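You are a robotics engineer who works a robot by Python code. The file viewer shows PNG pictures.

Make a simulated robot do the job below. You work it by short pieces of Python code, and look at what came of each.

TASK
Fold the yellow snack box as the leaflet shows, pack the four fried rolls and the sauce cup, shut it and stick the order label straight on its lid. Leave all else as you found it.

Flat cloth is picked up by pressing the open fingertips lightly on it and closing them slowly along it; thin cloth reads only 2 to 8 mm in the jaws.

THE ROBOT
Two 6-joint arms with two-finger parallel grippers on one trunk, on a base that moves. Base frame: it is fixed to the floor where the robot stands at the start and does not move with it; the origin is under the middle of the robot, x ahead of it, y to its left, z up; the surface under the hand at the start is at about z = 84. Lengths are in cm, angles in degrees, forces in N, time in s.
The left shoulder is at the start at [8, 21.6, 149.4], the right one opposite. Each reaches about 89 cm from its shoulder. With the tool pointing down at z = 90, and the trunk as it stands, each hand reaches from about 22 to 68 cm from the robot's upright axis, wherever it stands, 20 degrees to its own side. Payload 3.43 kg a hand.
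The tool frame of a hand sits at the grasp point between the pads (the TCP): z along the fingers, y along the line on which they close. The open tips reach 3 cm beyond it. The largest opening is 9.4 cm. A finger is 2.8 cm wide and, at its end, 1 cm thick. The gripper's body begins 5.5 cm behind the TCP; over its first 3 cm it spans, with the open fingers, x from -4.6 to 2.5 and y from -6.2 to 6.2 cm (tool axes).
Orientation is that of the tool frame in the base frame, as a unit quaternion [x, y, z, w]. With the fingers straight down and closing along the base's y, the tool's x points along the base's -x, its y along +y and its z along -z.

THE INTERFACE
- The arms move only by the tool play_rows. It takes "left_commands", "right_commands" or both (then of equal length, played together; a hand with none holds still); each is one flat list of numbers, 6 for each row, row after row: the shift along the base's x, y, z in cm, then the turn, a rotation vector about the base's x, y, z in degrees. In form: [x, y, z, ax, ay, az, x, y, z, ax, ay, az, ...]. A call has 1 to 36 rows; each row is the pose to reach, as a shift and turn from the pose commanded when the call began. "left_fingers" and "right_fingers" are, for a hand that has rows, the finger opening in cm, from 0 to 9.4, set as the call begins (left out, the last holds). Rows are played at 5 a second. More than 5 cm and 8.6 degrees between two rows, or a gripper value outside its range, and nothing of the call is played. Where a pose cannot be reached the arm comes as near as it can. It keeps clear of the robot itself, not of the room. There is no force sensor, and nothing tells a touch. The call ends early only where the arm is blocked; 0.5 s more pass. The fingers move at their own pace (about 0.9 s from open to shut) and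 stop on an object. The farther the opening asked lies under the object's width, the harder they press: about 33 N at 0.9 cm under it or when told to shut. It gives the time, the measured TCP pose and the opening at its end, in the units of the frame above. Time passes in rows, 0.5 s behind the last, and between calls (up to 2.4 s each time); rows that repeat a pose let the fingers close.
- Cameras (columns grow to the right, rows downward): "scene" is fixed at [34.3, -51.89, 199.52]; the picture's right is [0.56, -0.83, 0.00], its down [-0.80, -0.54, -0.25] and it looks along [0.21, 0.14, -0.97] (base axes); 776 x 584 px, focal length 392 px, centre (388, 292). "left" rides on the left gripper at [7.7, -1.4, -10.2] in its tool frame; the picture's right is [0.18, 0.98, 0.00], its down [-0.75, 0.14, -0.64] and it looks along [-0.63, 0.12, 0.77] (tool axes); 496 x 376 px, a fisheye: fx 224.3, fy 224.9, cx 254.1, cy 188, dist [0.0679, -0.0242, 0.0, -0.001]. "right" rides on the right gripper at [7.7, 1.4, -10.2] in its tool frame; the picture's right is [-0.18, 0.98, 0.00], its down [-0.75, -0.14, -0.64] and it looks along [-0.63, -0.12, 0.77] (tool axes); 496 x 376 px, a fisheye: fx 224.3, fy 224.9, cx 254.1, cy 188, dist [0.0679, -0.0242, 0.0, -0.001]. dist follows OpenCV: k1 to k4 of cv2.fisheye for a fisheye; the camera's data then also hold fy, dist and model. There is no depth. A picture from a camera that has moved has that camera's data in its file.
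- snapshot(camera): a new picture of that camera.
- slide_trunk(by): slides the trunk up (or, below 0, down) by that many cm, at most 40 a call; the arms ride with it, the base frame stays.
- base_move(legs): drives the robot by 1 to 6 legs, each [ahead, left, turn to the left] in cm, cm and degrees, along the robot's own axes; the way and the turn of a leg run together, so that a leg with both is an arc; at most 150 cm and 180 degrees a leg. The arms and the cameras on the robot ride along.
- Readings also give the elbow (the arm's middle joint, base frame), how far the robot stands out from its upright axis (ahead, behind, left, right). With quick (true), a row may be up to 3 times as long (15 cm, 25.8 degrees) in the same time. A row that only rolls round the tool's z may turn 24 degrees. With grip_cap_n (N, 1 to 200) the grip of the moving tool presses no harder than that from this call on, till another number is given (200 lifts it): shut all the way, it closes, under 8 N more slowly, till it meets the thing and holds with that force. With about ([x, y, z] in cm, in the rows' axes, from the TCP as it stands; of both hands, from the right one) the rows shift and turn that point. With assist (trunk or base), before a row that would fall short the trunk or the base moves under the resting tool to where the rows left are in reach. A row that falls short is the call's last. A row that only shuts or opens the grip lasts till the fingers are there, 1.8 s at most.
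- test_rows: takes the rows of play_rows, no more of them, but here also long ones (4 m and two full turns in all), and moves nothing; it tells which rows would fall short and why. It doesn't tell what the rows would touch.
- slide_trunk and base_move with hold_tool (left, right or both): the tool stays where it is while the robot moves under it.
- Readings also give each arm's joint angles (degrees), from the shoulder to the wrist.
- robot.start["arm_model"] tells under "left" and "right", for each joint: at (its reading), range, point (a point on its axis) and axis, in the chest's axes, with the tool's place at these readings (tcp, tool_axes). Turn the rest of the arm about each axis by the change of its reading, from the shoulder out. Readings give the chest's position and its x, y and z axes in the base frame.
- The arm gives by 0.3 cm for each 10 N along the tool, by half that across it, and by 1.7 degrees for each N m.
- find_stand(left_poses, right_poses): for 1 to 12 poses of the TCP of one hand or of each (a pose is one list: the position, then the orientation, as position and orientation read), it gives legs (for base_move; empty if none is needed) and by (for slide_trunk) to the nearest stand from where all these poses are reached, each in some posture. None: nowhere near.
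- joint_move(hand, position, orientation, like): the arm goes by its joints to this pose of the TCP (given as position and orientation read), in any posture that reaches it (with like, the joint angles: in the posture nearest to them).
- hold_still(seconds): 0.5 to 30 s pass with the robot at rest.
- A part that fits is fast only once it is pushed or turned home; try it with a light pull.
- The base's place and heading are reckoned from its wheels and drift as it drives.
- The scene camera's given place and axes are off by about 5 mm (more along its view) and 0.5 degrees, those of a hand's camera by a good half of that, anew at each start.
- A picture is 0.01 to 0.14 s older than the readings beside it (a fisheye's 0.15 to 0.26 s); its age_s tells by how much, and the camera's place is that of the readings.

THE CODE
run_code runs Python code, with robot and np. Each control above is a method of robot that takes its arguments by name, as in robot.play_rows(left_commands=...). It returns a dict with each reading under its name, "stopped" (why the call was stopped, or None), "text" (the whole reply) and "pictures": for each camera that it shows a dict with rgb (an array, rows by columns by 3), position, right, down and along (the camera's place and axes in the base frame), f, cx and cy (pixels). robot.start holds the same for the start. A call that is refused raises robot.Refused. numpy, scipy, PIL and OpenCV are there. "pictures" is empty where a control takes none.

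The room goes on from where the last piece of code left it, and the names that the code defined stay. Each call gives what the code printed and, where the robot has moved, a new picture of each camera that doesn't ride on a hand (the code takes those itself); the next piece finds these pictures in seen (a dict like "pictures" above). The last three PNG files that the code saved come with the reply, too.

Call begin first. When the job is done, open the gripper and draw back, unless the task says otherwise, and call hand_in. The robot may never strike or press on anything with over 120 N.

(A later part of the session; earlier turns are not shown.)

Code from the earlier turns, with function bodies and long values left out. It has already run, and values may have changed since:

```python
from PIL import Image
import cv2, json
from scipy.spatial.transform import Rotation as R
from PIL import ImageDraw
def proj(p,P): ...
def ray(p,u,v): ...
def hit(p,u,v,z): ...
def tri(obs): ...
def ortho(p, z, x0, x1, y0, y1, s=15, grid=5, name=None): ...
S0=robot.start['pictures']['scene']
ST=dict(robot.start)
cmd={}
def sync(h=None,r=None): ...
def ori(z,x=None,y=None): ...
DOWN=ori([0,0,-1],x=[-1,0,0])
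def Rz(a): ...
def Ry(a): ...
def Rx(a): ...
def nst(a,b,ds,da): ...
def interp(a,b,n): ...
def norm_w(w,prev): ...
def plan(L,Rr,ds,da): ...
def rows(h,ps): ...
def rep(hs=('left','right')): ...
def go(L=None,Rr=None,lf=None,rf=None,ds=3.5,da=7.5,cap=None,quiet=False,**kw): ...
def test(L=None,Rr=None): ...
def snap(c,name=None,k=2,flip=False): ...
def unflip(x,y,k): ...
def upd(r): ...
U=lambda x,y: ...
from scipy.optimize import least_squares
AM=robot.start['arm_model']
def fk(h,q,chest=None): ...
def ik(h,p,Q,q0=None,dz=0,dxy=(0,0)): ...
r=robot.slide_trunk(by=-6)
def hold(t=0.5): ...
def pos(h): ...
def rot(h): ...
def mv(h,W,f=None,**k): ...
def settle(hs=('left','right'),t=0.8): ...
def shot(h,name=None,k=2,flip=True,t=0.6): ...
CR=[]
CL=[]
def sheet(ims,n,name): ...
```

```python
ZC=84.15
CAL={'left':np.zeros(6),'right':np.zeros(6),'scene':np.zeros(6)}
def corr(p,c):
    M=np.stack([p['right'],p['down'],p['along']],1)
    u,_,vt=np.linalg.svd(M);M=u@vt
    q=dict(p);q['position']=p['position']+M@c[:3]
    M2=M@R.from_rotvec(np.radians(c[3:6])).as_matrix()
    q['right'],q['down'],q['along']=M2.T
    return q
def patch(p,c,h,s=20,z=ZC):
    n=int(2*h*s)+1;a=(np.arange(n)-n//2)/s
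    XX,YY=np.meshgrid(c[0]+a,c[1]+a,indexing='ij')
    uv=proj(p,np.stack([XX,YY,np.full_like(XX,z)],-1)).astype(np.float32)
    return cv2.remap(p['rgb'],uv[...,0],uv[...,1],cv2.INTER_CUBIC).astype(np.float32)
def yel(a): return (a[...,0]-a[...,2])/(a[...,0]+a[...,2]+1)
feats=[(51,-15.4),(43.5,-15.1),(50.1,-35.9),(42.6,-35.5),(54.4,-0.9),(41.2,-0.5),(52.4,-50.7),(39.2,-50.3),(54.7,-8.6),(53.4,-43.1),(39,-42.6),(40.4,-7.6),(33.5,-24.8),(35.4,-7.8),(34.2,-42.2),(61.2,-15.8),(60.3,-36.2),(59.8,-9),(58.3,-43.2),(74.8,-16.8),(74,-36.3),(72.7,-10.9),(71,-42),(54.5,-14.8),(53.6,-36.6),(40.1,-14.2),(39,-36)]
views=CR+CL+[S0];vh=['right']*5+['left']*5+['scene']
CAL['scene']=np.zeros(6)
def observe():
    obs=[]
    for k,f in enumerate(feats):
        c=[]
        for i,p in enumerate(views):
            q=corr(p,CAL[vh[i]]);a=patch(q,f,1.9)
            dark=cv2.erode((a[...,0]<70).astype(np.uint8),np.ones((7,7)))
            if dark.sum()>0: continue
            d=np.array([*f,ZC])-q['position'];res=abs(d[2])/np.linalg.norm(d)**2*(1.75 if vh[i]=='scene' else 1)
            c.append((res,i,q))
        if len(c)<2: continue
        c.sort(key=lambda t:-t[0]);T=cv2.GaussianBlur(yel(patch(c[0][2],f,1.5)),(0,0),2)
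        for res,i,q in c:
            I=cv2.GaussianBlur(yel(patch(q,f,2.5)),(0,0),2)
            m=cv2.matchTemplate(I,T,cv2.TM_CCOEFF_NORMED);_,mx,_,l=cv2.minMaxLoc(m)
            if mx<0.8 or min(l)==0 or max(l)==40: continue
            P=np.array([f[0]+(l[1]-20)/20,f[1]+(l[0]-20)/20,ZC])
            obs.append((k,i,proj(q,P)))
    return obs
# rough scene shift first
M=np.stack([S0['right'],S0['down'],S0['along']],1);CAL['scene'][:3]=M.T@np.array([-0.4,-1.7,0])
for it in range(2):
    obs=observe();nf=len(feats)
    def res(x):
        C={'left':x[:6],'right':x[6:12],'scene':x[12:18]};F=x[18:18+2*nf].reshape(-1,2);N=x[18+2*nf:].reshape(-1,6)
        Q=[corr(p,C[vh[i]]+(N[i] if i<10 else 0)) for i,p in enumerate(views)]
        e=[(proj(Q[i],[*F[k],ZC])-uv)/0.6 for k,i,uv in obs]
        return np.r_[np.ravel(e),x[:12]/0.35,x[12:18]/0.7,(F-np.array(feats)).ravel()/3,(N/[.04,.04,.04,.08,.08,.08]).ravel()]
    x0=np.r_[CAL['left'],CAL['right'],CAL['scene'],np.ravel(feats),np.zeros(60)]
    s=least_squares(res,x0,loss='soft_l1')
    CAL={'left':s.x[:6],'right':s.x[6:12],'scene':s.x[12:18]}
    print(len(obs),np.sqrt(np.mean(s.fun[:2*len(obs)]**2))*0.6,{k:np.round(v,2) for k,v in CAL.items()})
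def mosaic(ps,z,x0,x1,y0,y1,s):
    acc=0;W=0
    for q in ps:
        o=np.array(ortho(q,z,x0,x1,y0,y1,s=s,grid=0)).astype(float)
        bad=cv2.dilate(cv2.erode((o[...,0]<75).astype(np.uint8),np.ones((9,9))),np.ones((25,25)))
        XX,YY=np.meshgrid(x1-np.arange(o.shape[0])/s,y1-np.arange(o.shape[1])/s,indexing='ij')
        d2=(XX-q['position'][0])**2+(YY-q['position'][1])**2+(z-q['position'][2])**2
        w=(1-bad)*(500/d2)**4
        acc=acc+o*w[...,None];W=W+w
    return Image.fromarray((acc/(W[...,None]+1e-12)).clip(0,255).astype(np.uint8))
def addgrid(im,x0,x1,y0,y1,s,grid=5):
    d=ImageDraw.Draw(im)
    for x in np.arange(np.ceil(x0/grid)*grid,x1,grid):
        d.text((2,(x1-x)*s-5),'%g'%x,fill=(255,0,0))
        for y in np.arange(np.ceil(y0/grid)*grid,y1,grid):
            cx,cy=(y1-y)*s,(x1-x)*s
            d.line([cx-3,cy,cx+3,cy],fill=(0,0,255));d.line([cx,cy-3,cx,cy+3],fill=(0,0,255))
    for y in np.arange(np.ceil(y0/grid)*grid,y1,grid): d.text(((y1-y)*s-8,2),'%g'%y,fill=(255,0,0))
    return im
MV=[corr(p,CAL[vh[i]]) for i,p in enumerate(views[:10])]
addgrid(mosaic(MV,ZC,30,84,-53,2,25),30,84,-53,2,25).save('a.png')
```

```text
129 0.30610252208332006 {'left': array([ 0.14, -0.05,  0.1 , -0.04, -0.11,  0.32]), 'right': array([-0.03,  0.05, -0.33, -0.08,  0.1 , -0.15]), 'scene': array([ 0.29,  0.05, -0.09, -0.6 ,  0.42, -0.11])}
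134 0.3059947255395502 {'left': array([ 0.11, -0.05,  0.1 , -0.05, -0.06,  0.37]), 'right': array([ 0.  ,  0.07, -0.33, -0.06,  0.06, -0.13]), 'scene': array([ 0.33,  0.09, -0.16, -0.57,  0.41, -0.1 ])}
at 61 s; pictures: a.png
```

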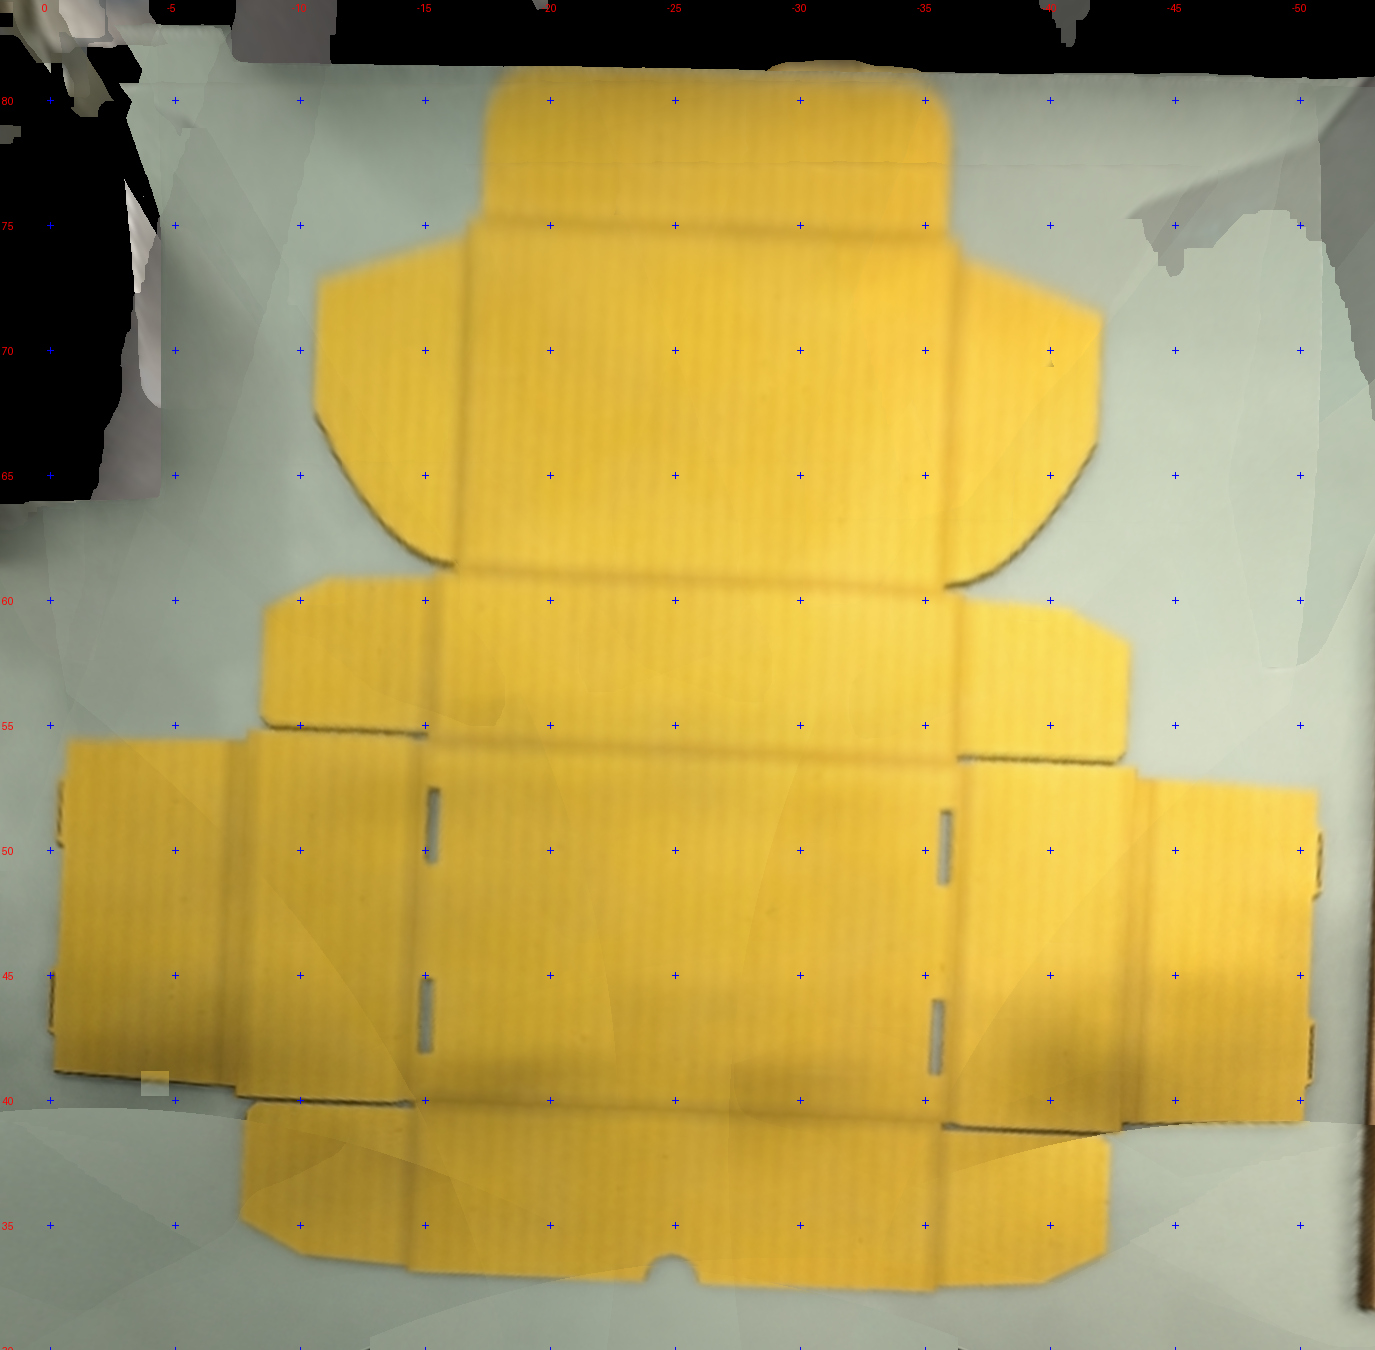

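```python
def C(p,h=None): return corr(p,CAL[h or p.get('hand','scene')])
BP=np.array([46.76,-25.41,84.08]);BR=Rz(-2.45)
def W(u,v,w=0): return BP+BR.apply([u,v,w])
def Bf(P): return BR.inv().apply(np.asarray(P)-BP)
# panels: name:(parent, hinge point, hinge axis, polygon) in flat coords (u ahead, v left)
PAN={}
def addp(n,par,hp,ax,poly): PAN[n]=(par,np.array([*hp,0.]),np.array([*ax,0.]),np.array([[a,b,0.] for a,b in poly]))
addp('base',None,(0,0),(1,0),[(-7.15,-10.95),(7.15,-10.95),(7.15,10.95),(-7.15,10.95)])
addp('F','base',(-7.15,0),(0,1),[(-7.15,-10.55),(-7.15,10.55),(-13.95,10.55),(-13.95,1.1),(-12.9,0),(-13.95,-1.1),(-13.95,-10.55)])
addp('B','base',(7.15,0),(0,-1),[(7.15,-10.55),(7.15,10.55),(14.1,10.55),(14.1,-10.55)])
addp('lid','B',(14.1,0),(0,-1),[(14.1,-9.8),(14.1,9.8),(28.0,9.8),(28.0,-9.8)])
addp('tuck','lid',(28.0,0),(0,-1),[(28,-9.35),(28,9.35),(32.9,9.35),(34,8.8),(34.4,7.8),(34.4,-7.8),(34,-8.8),(32.9,-9.35)])
for sg,n in((1,'L'),(-1,'R')):
    addp('eF'+n,'F',(0,sg*10.55),(sg,0),[(-7.3,sg*10.55),(-7.3,sg*17.3),(-12.1,sg*17.3),(-13.5,sg*14.8),(-13.8,sg*10.55)])
    addp('eB'+n,'B',(0,sg*10.55),(sg,0),[(7.3,sg*10.55),(7.3,sg*17.3),(12.1,sg*17.3),(13.5,sg*14.8),(13.8,sg*10.55)])
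    addp('o'+n,'base',(0,sg*10.95),(sg,0),[(-7.25,sg*10.95),(7.25,sg*10.95),(7.25,sg*17.85),(-7.25,sg*17.85)])
    addp('s'+n,'o'+n,(0,sg*17.85),(sg,0),[(-6.85,sg*17.85),(6.85,sg*17.85),(6.85,sg*18.55),(-6.85,sg*18.55)])
    addp('i'+n,'s'+n,(0,sg*18.55),(sg,0),[(-6.85,sg*18.55),(6.85,sg*18.55),(6.6,sg*25.05),(-6.6,sg*25.05)])
    addp('d'+n,'lid',(0,sg*9.8),(sg,0),[(14.3,sg*9.8),(14.7,sg*11.2),(16,sg*12.8),(20.2,sg*15.65),(25.6,sg*15.65),(27.6,sg*9.8)])
def pt(n,P,ang):
    P=np.array(P,float)
    while PAN[n][0]:
        par,hp,ax,_=PAN[n];P=hp+R.from_rotvec(ax*np.radians(ang.get(n,0))).apply(P-hp);n=par
    return BP+BR.apply(P)
def overlay(p,ang={},k=3,flip=True,only=None,crop=None,name=None):
    im=Image.fromarray(p['rgb']);im=im.resize((im.width*k,im.height*k),Image.LANCZOS);d=ImageDraw.Draw(im)
    for n in PAN:
        if only is not None and n not in only: continue
        P=pt(n,PAN[n][3],ang)
        for a,b in zip(P,np.roll(P,-1,0)):
            uv=proj(p,np.linspace(a,b,12))
            if (uv[:,0]>-1e3).all(): d.line([tuple((x+.5)*k) for x in uv],fill=(255,0,0),width=1)
    if crop: im=im.crop([c*k for c in crop])
    if flip: im=im.rotate(180)
    if name: im.save(name)
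    return im
im=mosaic(MV,ZC,30,84,-53,2,25);d=ImageDraw.Draw(im)
for n in PAN:
    P=pt(n,PAN[n][3],{});d.polygon([((2-y)*25,(84-x)*25) for x,y,z in P],outline=(255,0,0))
im.save('a.png')
```

```text
at 61 s; pictures: a.png
```

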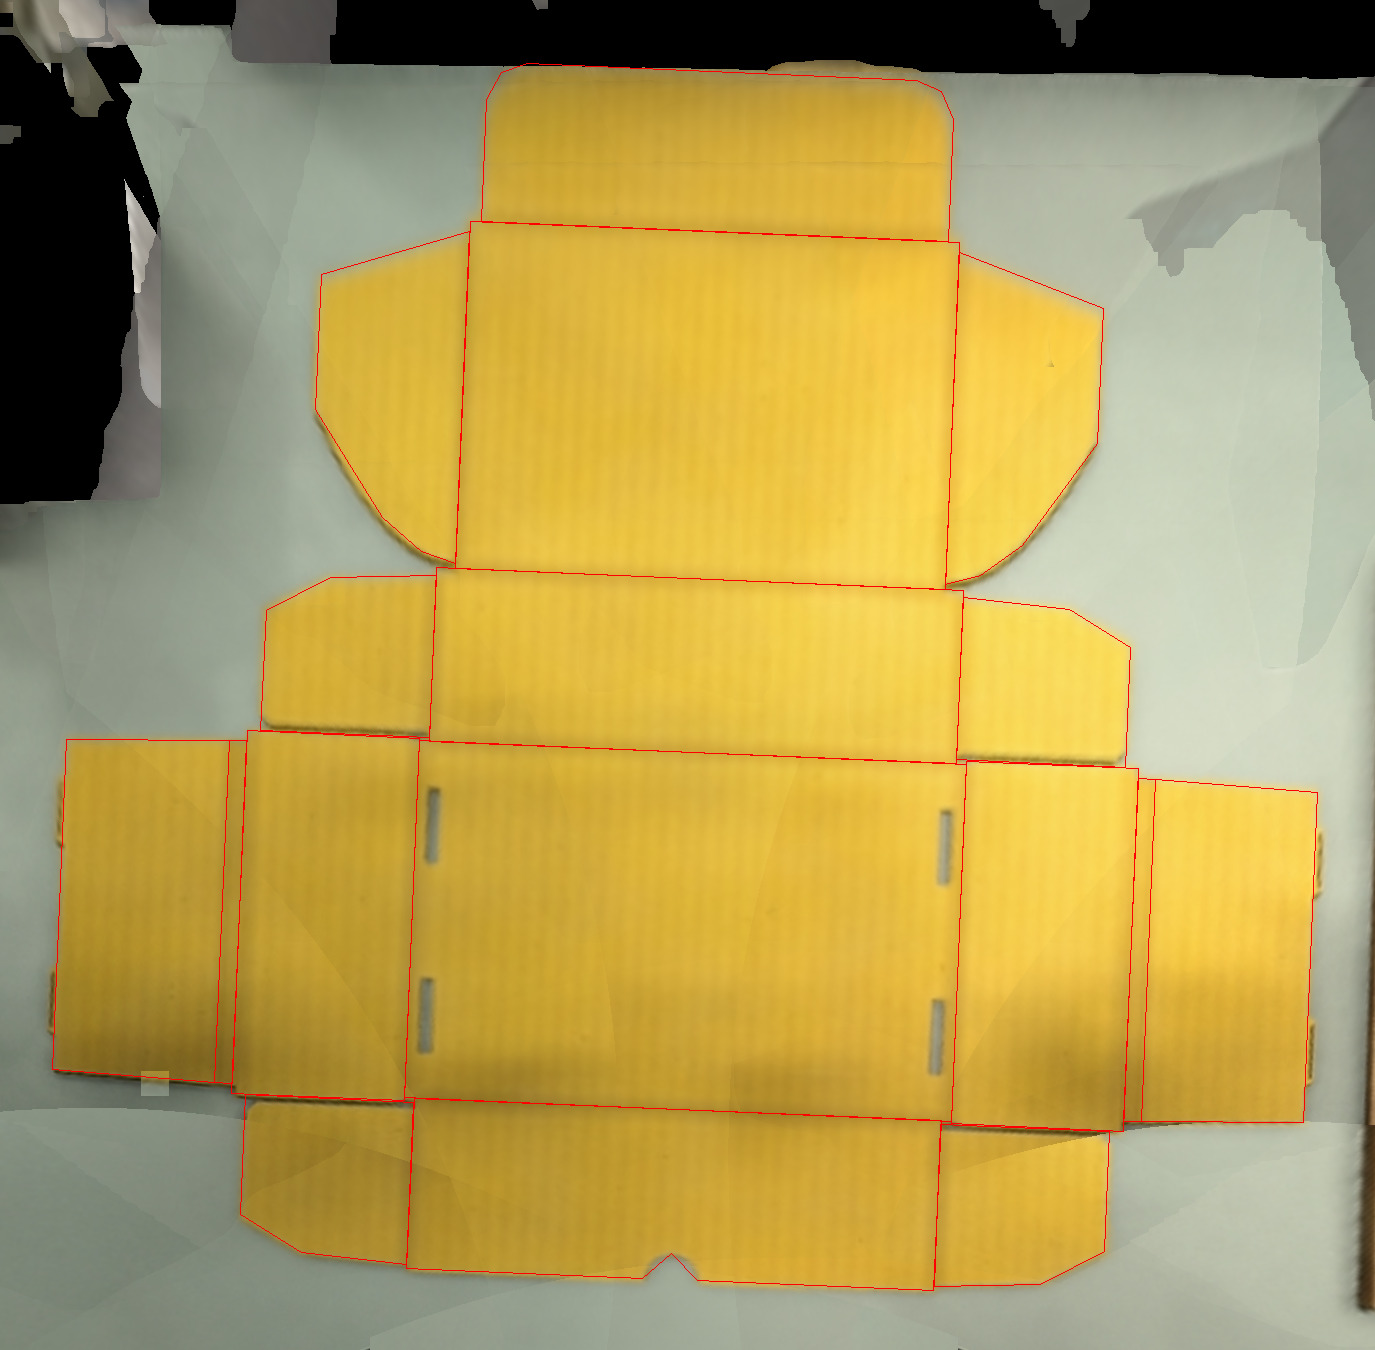

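```python
Q=Rz(90)*Ry(-42)*DOWN
test(L=[([45,-18,95],Rz(-90)*DOWN)],Rr=[([45,-36,96],Q)])
go(L=[([45,-18,95],Rz(-90)*DOWN)],Rr=[([45,-36,96],Q)])
G1=shot('right','a.png',3)
mv('left',[([45,-18,95],DOWN)])
G2=shot('right','b.png',3)
```

```text
every row is in reach
left p [ 45.02 -17.96  94.95] err [ 0.02  0.04 -0.05] aerr [ 0.1 -0.1  0.3] w 9.38 j [-17.8, 15.2, 0.0, 92.8, -0.2, -107.9, -71.6]
right p [ 44.75 -36.08  96.02] err [-0.25 -0.08  0.02] aerr [-0.2 -0.  -0.1] w 9.41 j [3.1, 10.9, 0.0, 91.0, 42.7, -101.0, -84.6]
left p [ 44.97 -17.89  94.97] err [-0.03  0.11 -0.03] aerr [-0.2  0.   0.5] w 9.38 j [-17.7, 15.1, 0.0, 92.9, 0.2, -107.9, 18.6]
at 68 s; pictures: scene, a.png, b.png
```

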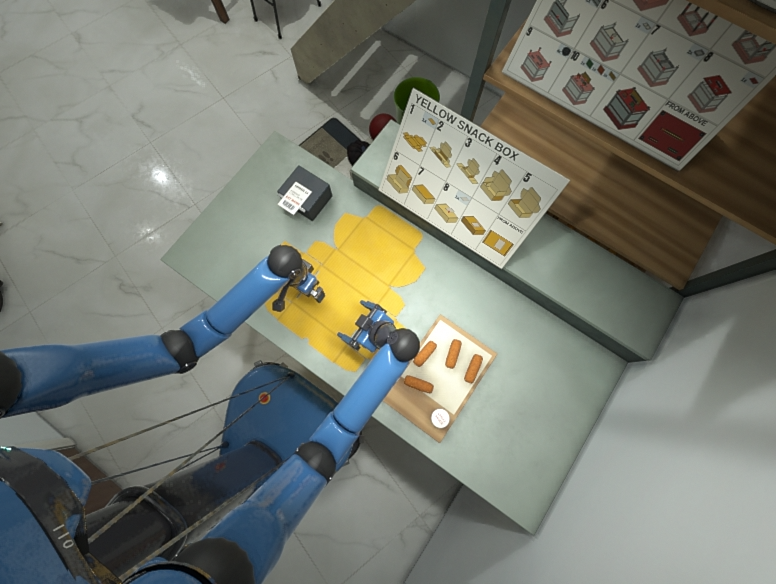

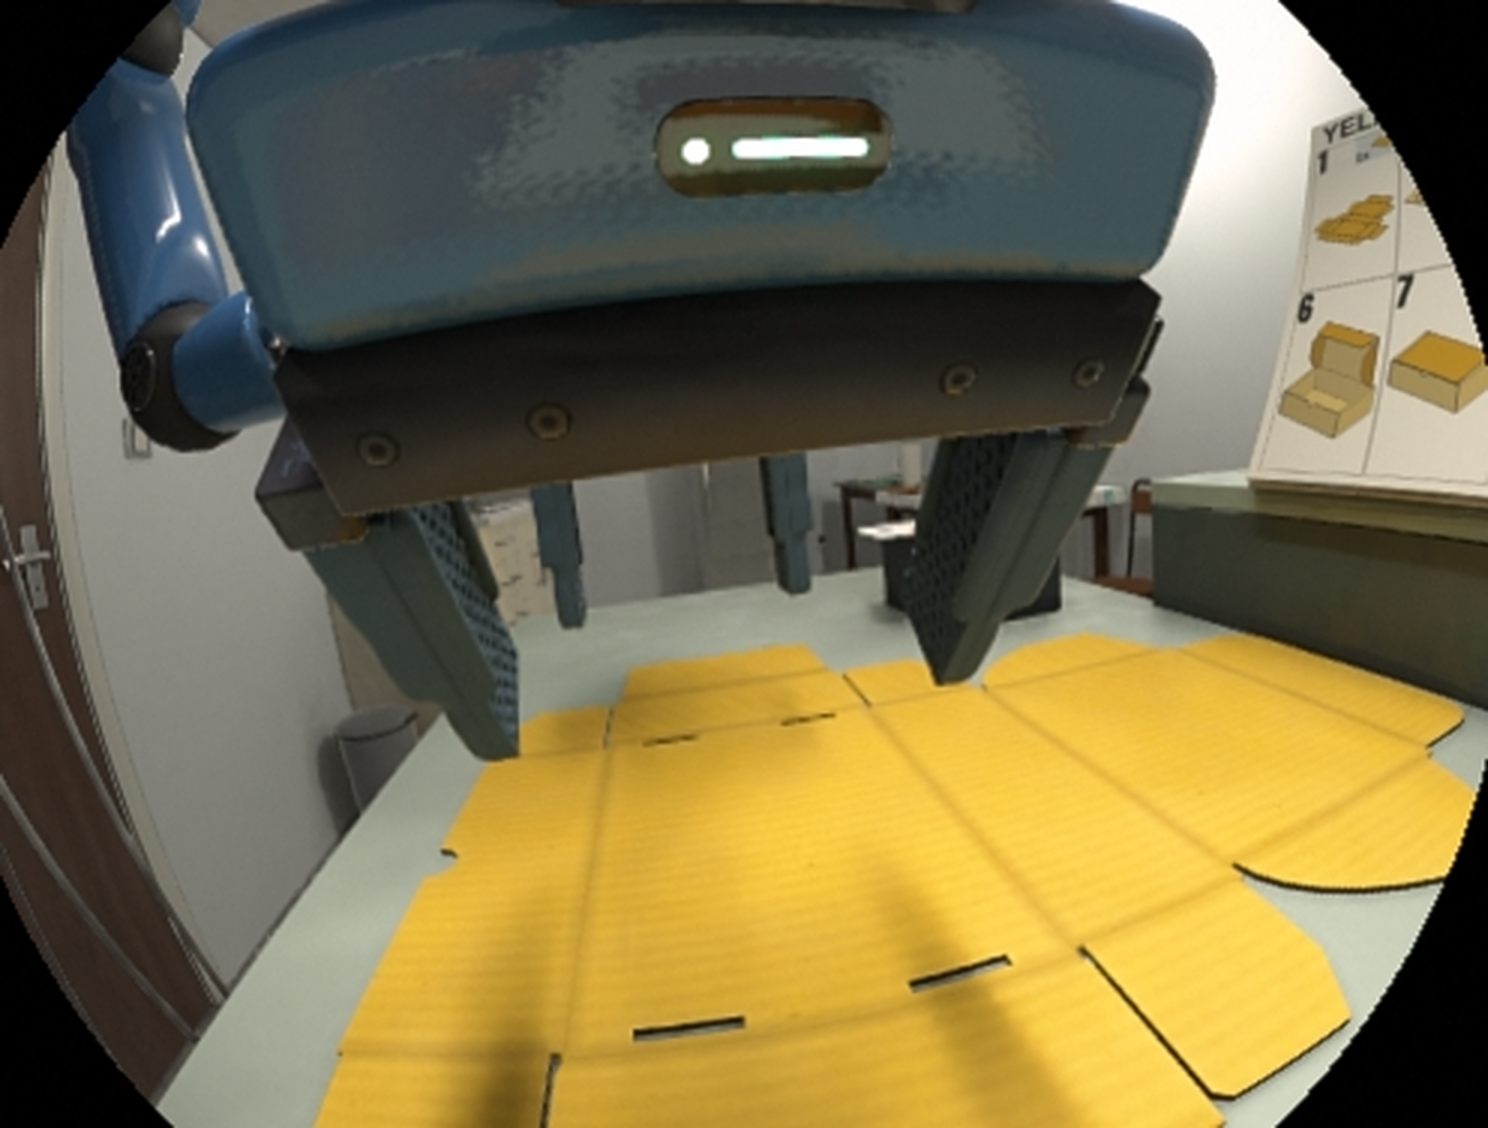

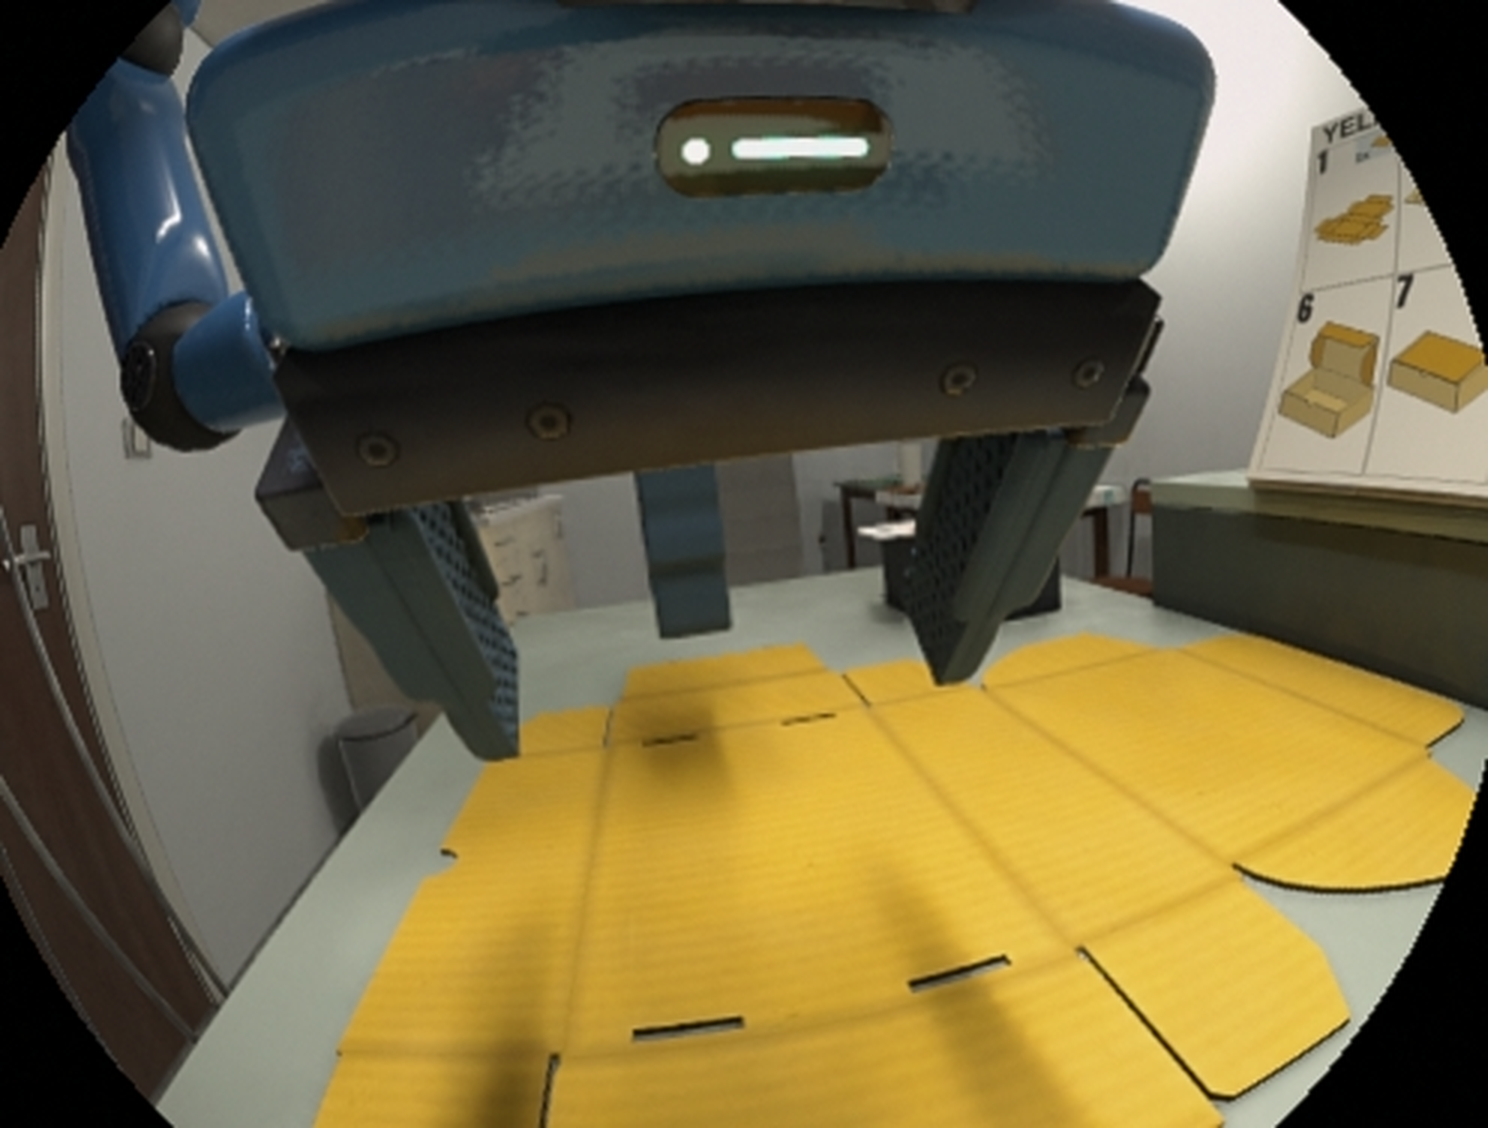

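```python
Q=Rz(90)*Ry(-62)*DOWN
go(L=[([45,-18,89],DOWN)],Rr=[([45,-40,100],Q)])
G3=shot('right')
def planeview(p,o,ex,ey,rx,ry,s=30,grid=2):
    a=np.arange(rx[0],rx[1],1/s);b=np.arange(ry[1],ry[0],-1/s)
    BB,AA=np.meshgrid(b,a,indexing='ij')
    P=np.array(o)+AA[...,None]*np.array(ex)+BB[...,None]*np.array(ey)
    uv=proj(p,P).astype(np.float32)
    im=Image.fromarray(cv2.remap(p['rgb'],uv[...,0],uv[...,1],cv2.INTER_CUBIC));d=ImageDraw.Draw(im)
    for x in np.arange(np.ceil(rx[0]/grid)*grid,rx[1],grid):
        d.text(((x-rx[0])*s-5,2),'%g'%x,fill=(255,0,0))
        for y in np.arange(np.ceil(ry[0]/grid)*grid,ry[1],grid):
            cx,cy=(x-rx[0])*s,(ry[1]-y)*s
            d.line([cx-2,cy,cx+2,cy],fill=(255,0,255));d.line([cx,cy-2,cx,cy+2],fill=(255,0,255))
    for y in np.arange(np.ceil(ry[0]/grid)*grid,ry[1],grid): d.text((2,(ry[1]-y)*s-5),'%g'%y,fill=(255,0,0))
    return im
i1=planeview(C(G3),pos('left'),[1,0,0],[0,0,1],(-12,12),(-6,24))
mv('left',[([45,-18,89],Rz(-90)*DOWN)])
G4=shot('right')
i2=planeview(C(G4),pos('left'),[1,0,0],[0,0,1],(-12,12),(-6,24))
sheet([i1,i2],2,'a.png')
def probe(h,z0,dz=0.12,lim=0.25,zmin=None,axis=np.array([0,0,-1.]),n=12):
    # step along axis till the arm lags by lim; returns lag
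    base=(pos(h)-cmd[h][0])@axis
    for i in range(n):
        mv(h,[cmd[h][0]+axis*dz],quiet=True)
        lag=base-(pos(h)-cmd[h][0])@axis
        print('  cmd',np.round(cmd[h][0],2),'at',pos(h),'lag',round(lag,2))
        if lag>lim: break
    return lag
mv('left',[[45,-18,87.7]]);settle()
probe('left',0)
```

```text
left p [ 44.9  -17.99  89.14] err [-0.1   0.01  0.14] aerr [0.  0.1 0.1] w 9.38 j [-17.8, 14.3, 0.0, 83.4, 0.1, -97.7, 18.3]
right p [ 44.72 -40.05 100.  ] err [-0.28 -0.05  0.  ] aerr [-0.4 -0.1 -0.2] w 9.41 j [13.9, 12.7, 0.0, 85.7, 62.9, -106.4, -89.1]
left p [ 44.92 -17.89  88.97] err [-0.08  0.11 -0.03] aerr [0.1 0.2 0.1] w 9.38 j [-17.8, 14.3, 0.0, 83.1, -0.1, -97.7, -71.7]
left p [ 45.04 -17.84  87.72] err [0.04 0.16 0.02] aerr [0.2 0.2 0.2] w 9.38 j [-17.8, 14.4, 0.0, 80.7, -0.1, -95.4, -71.5]
  cmd [ 45.02 -17.84  87.61] at [ 44.92 -18.    87.58] lag -0.03
  cmd [ 45.02 -17.84  87.49] at [ 44.94 -18.01  87.56] lag 0.07
  cmd [ 45.02 -17.84  87.37] at [ 44.94 -17.96  87.39] lag 0.02
  cmd [ 45.02 -17.84  87.25] at [ 44.99 -17.95  87.27] lag 0.02
  cmd [ 45.02 -17.84  87.13] at [ 44.97 -17.98  87.26] lag 0.13
  cmd [ 45.02 -17.84  87.01] at [ 44.96 -18.    87.25] lag 0.24
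  cmd [ 45.02 -17.84  86.89] at [ 44.96 -18.    87.24] lag 0.35
at 79 s; pictures: scene, a.png
```

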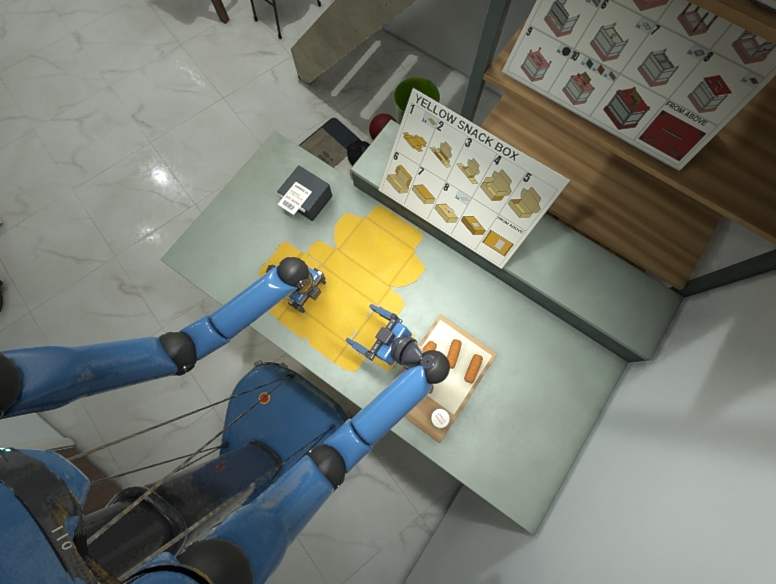

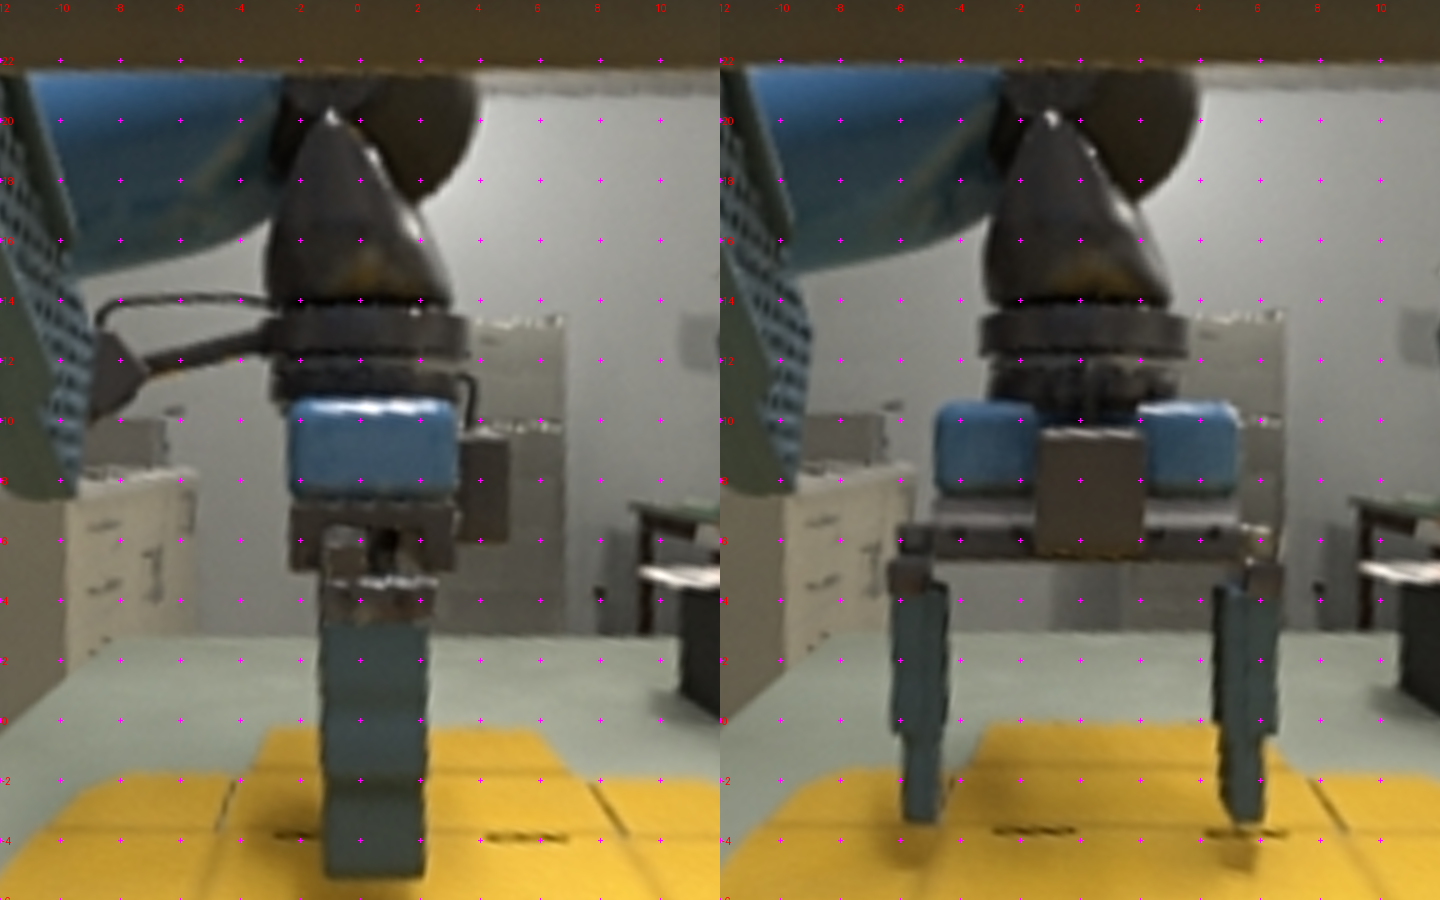

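```python
mv('left',[[45,-18,91]])
QL=BR*Rx(-35)*Rz(-90)*DOWN
QR=BR*Ry(-2.3)*Rz(90)*DOWN
print(QR.apply([0,1,0]),QR.apply([0,0,1]))
def tcp_for(P,Q,tool): return np.array(P,float)-Q.apply(tool)
# right: tool +y finger is the near one
pr=tcp_for(W(-14.25,-5,0),QR,[0,4.7,3.0]);print(pr)
pl=tcp_for(W(1.5,1.5,0.15),QL,[1.4,0,3.0]);print(pl)
test(L=[(pl+[0,0,3],QL),(pl,QL)],Rr=[(pr+[0,-3,6],QR),(pr,QR)])
test(L=[(pl+[0,0,3],QL),(pl,QL)],Rr=[(pr+[0,-3,6],QR),(pr+[2,0,5],QR)])
test(L=[(pl+[0,0,3],QL),(pl,QL)],Rr=[(pr+[0,-3,6],QR),(pr+[6.5,0,4],Ry(35)*QR)])
```

```text
left p [ 45.09 -18.22  91.02] err [ 0.09 -0.22  0.02] aerr [-0.1 -0.2 -0.1] w 9.39 j [-18.0, 14.4, 0.0, 86.7, -0.1, -101.1, -71.6]
[-0.99828104  0.0427131  -0.04013179] [ 0.04009511 -0.00171554 -0.9991944 ]
[ 36.8809237  -29.99188209  87.26620261]
[ 48.34728368 -23.40210061  87.49046314]
every row is in reach
every row is in reach
right hand would fall short: row 2 (row 2: joint 5 at its end (1 is at the shoulder); short by 3.3 cm and 17.0 degrees; another posture of the arm reaches the last pose; with assist the robot looks for a place from which the rows are in reach)
at 80 s; pictures: scene
```

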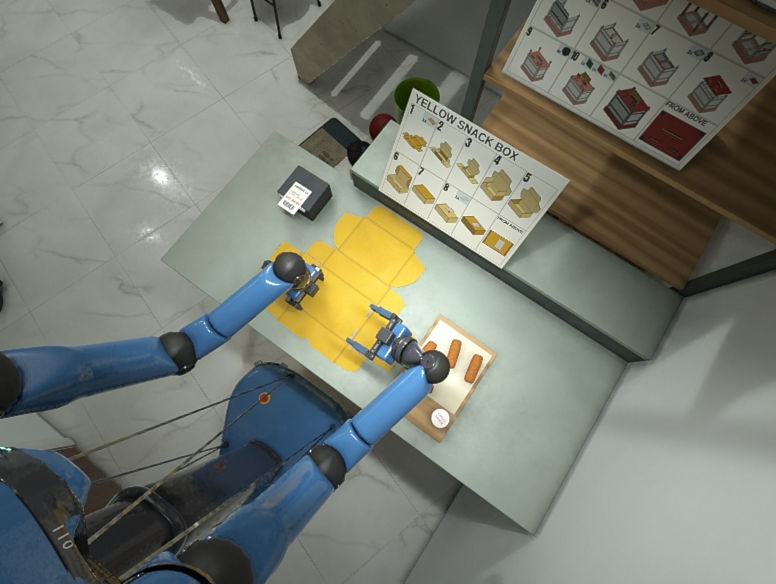

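```python
go(L=[(pl+[0,0,3],QL),(pl+[0,0,0.6],QL)],Rr=[(pr+[0,-3,7],QR),(pr+[0,0,0.6],QR)],lf=4,rf=9.4)
settle()
mv('left',[(pl+[0,0,0.25],QL)])
probe('left',0,dz=0.15,lim=0.42)
mv('right',[(pr+[0,0,0.15],QR)])
probe('right',0,dz=0.08,lim=0.12)
a=shot('left');b=shot('right',t=0)
sheet([overlay(C(a),k=2),overlay(C(b),k=2)],2,'a.png')
```

```text
left p [ 48.31 -23.52  88.09] err [-0.04 -0.12 -0.  ] aerr [ 0.  -0.2 -0.1] w 4.06 j [-9.1, 18.8, 0.0, 68.4, 34.9, -83.5, -86.0]
right p [ 36.91 -29.9   87.92] err [0.03 0.09 0.05] aerr [0.1 0.3 0.3] w 9.41 j [-27.8, 3.6, 0.0, 94.8, -1.0, -96.5, -60.6]
left p [ 48.3  -23.57  87.79] err [-0.05 -0.17  0.05] aerr [ 0.  -0.2 -0.1] w 4.06 j [-9.0, 18.8, 0.0, 67.8, 35.0, -83.1, -86.4]
  cmd [ 48.35 -23.4   87.59] at [ 48.37 -23.38  87.57] lag -0.07
  cmd [ 48.35 -23.4   87.44] at [ 48.39 -23.38  87.52] lag 0.03
  cmd [ 48.35 -23.4   87.29] at [ 48.43 -23.4   87.66] lag 0.32
  cmd [ 48.35 -23.4   87.14] at [ 48.43 -23.4   87.65] lag 0.46
right p [ 36.87 -30.    87.44] err [-0.01 -0.01  0.02] aerr [ 0.1  0.3 -0.3] w 9.41 j [-27.6, 3.5, 0.0, 94.0, -1.0, -95.6, -60.2]
  cmd [ 36.88 -29.99  87.34] at [ 36.87 -29.96  87.27] lag -0.09
  cmd [ 36.88 -29.99  87.26] at [ 36.93 -30.02  87.22] lag -0.06
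  cmd [ 36.88 -29.99  87.18] at [ 36.96 -29.95  87.32] lag 0.12
  cmd [ 36.88 -29.99  87.1 ] at [ 36.97 -29.95  87.31] lag 0.19
at 89 s; pictures: scene, a.png
```

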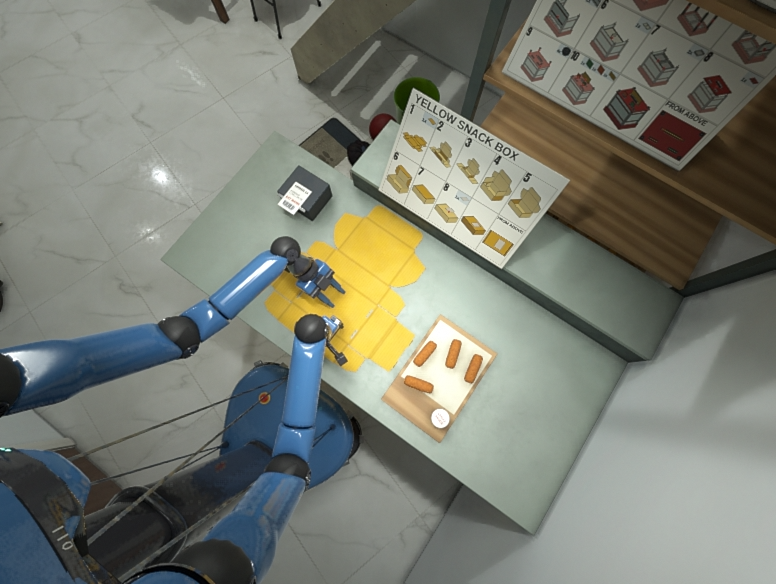

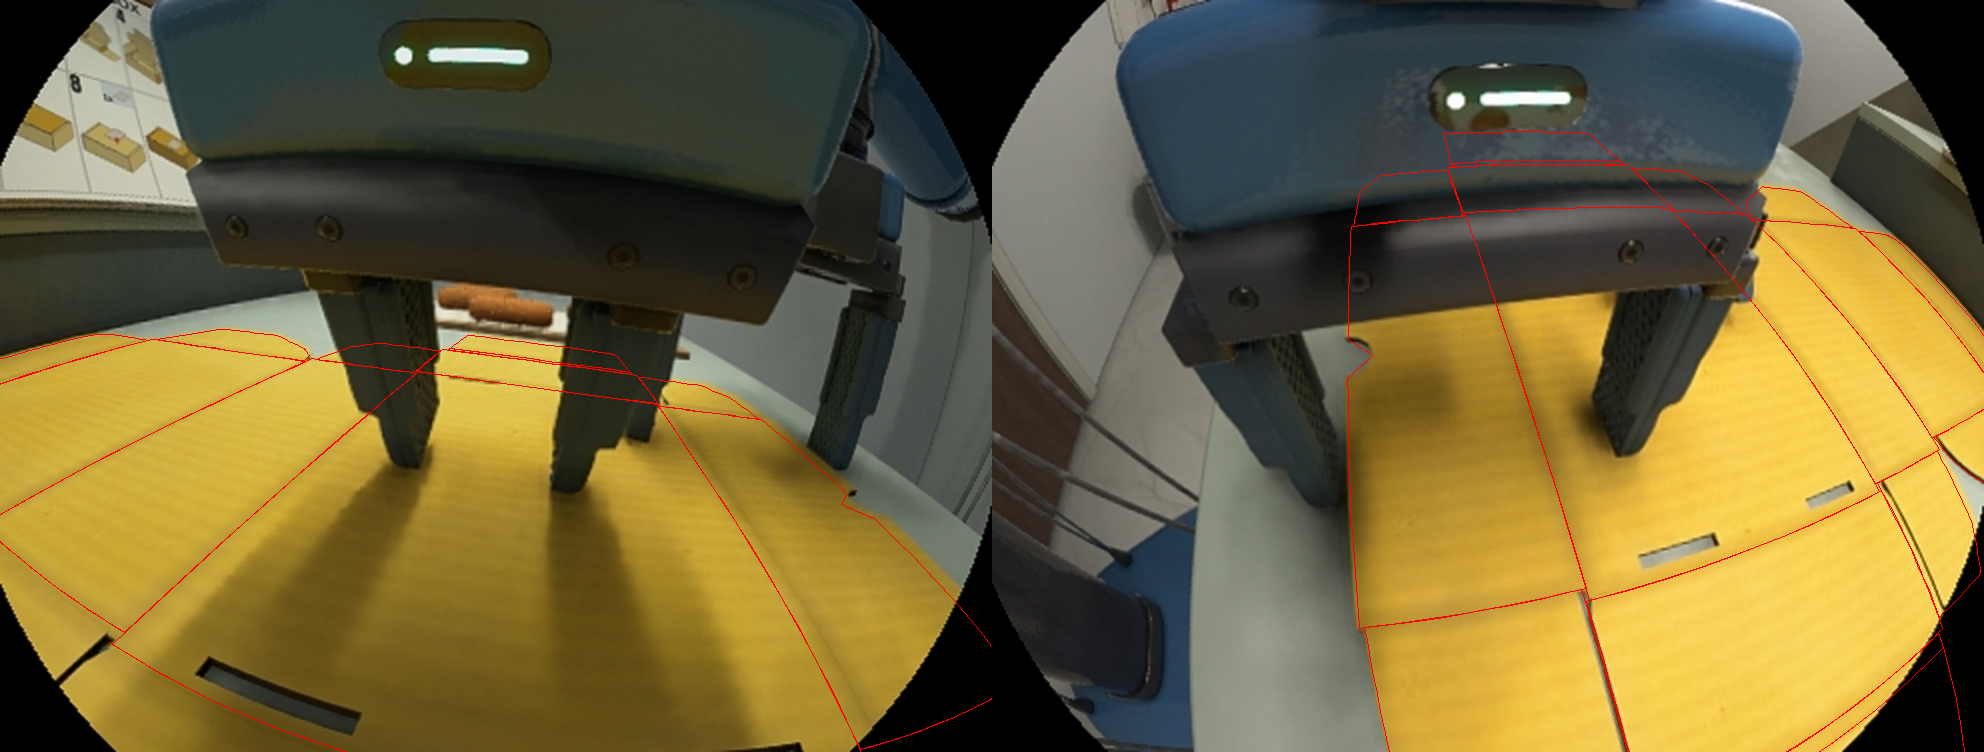

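```python
p=cmd['right'][0].copy();p[2]=87.25
mv('right',[p])
def grip(h,w,cap=None,n=5):
    a={h+'_commands':[0.]*6*n,h+'_fingers':float(w)}
    if cap is not None: a['grip_cap_n']=cap
    r=robot.play_rows(**a);upd(r);print(h,'width',ST[h+'_grip_width'],'t',ST['time'],r['stopped'] or '')
grip('right',8.2,cap=3)
rep()
a=shot('left');b=shot('right',t=0)
sheet([overlay(C(a),k=2),overlay(C(b),k=2)],2,'a.png')
```

```text
right p [ 37.01 -29.9   87.33] err [0.13 0.09 0.08] aerr [ 0.1  0.2 -0.1] w 9.41 j [-27.5, 3.6, 0.0, 93.6, -0.9, -95.4, -60.4]
right width 8.32 t 92.5 
left p [ 48.53 -23.38  87.52] err [0.18 0.02 0.38] aerr [-0.2 -0.4  0.2] w 4.02 j [-8.8, 19.0, 0.0, 66.8, 35.2, -82.5, -87.0]
right p [ 36.88 -29.94  87.31] err [-0.    0.05  0.06] aerr [ 0.1  0.1 -0.1] w 8.32 j [-27.5, 3.4, 0.0, 93.8, -1.0, -95.3, -60.4]
at 93 s; pictures: scene, a.png
```

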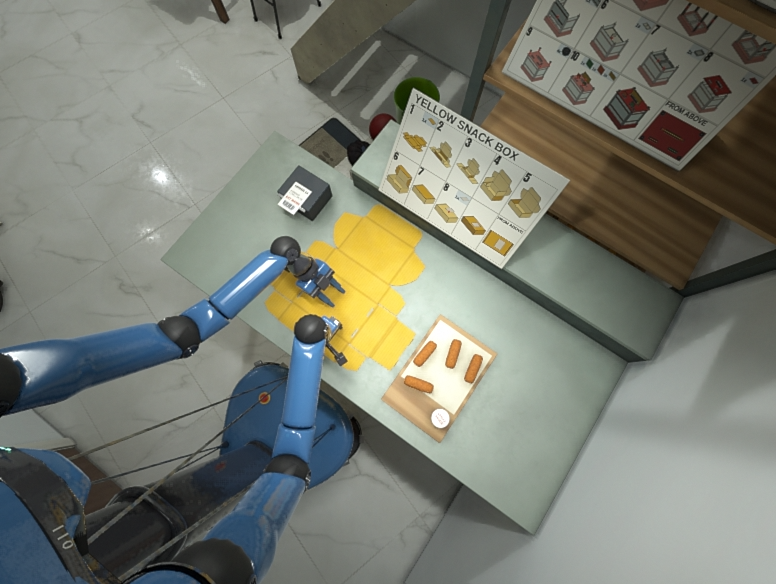

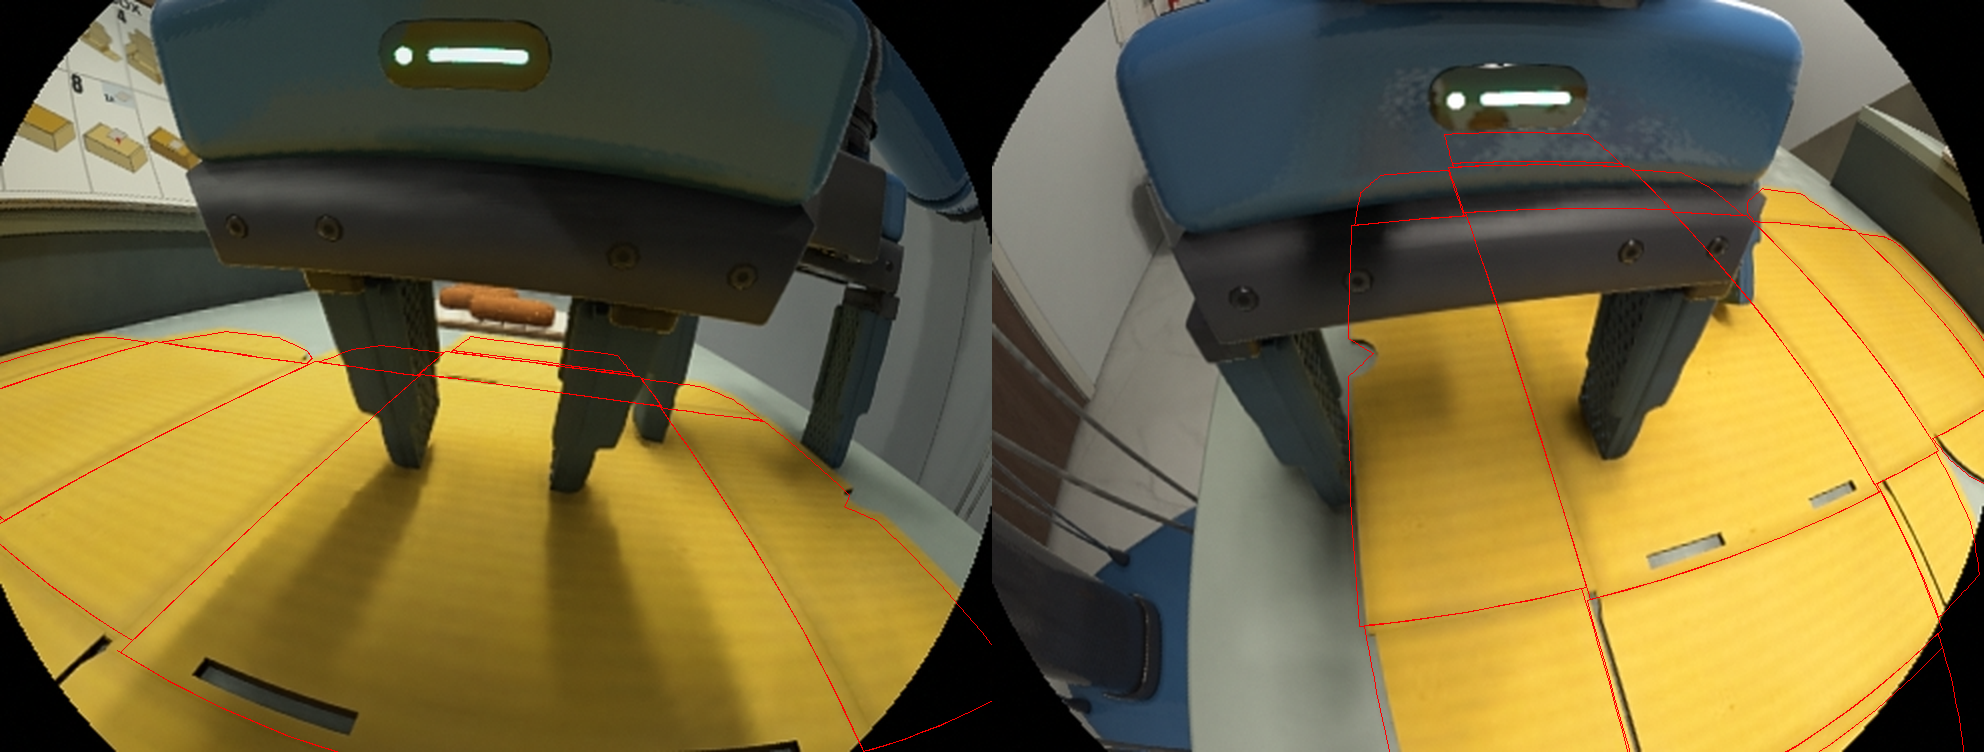

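```python
p=cmd['right'][0].copy()
mv('right',[p+[0,0,0.3],p+[0,0,0.6],p+[0.02,0,1.0]],f=7.9,cap=3)
a=shot('left');b=shot('right',t=0)
rep()
sheet([overlay(C(a),k=2,only=[]),overlay(C(b),k=2,only=[])],2,'a.png')
```

```text
right p [ 36.94 -29.98  88.29] err [0.04 0.01 0.04] aerr [ 0.2  0.  -0.1] w 7.93 j [-27.5, 3.5, 0.0, 95.7, -1.0, -97.1, -60.5]
left p [ 48.54 -23.37  87.52] err [0.19 0.03 0.38] aerr [-0.2 -0.4  0.2] w 4.02 j [-8.8, 19.1, 0.0, 66.8, 35.2, -82.5, -87.0]
right p [ 36.95 -29.97  88.29] err [0.05 0.02 0.04] aerr [ 0.2  0.  -0.1] w 7.93 j [-27.5, 3.5, 0.0, 95.6, -1.0, -97.1, -60.5]
at 95 s; pictures: scene, a.png
```

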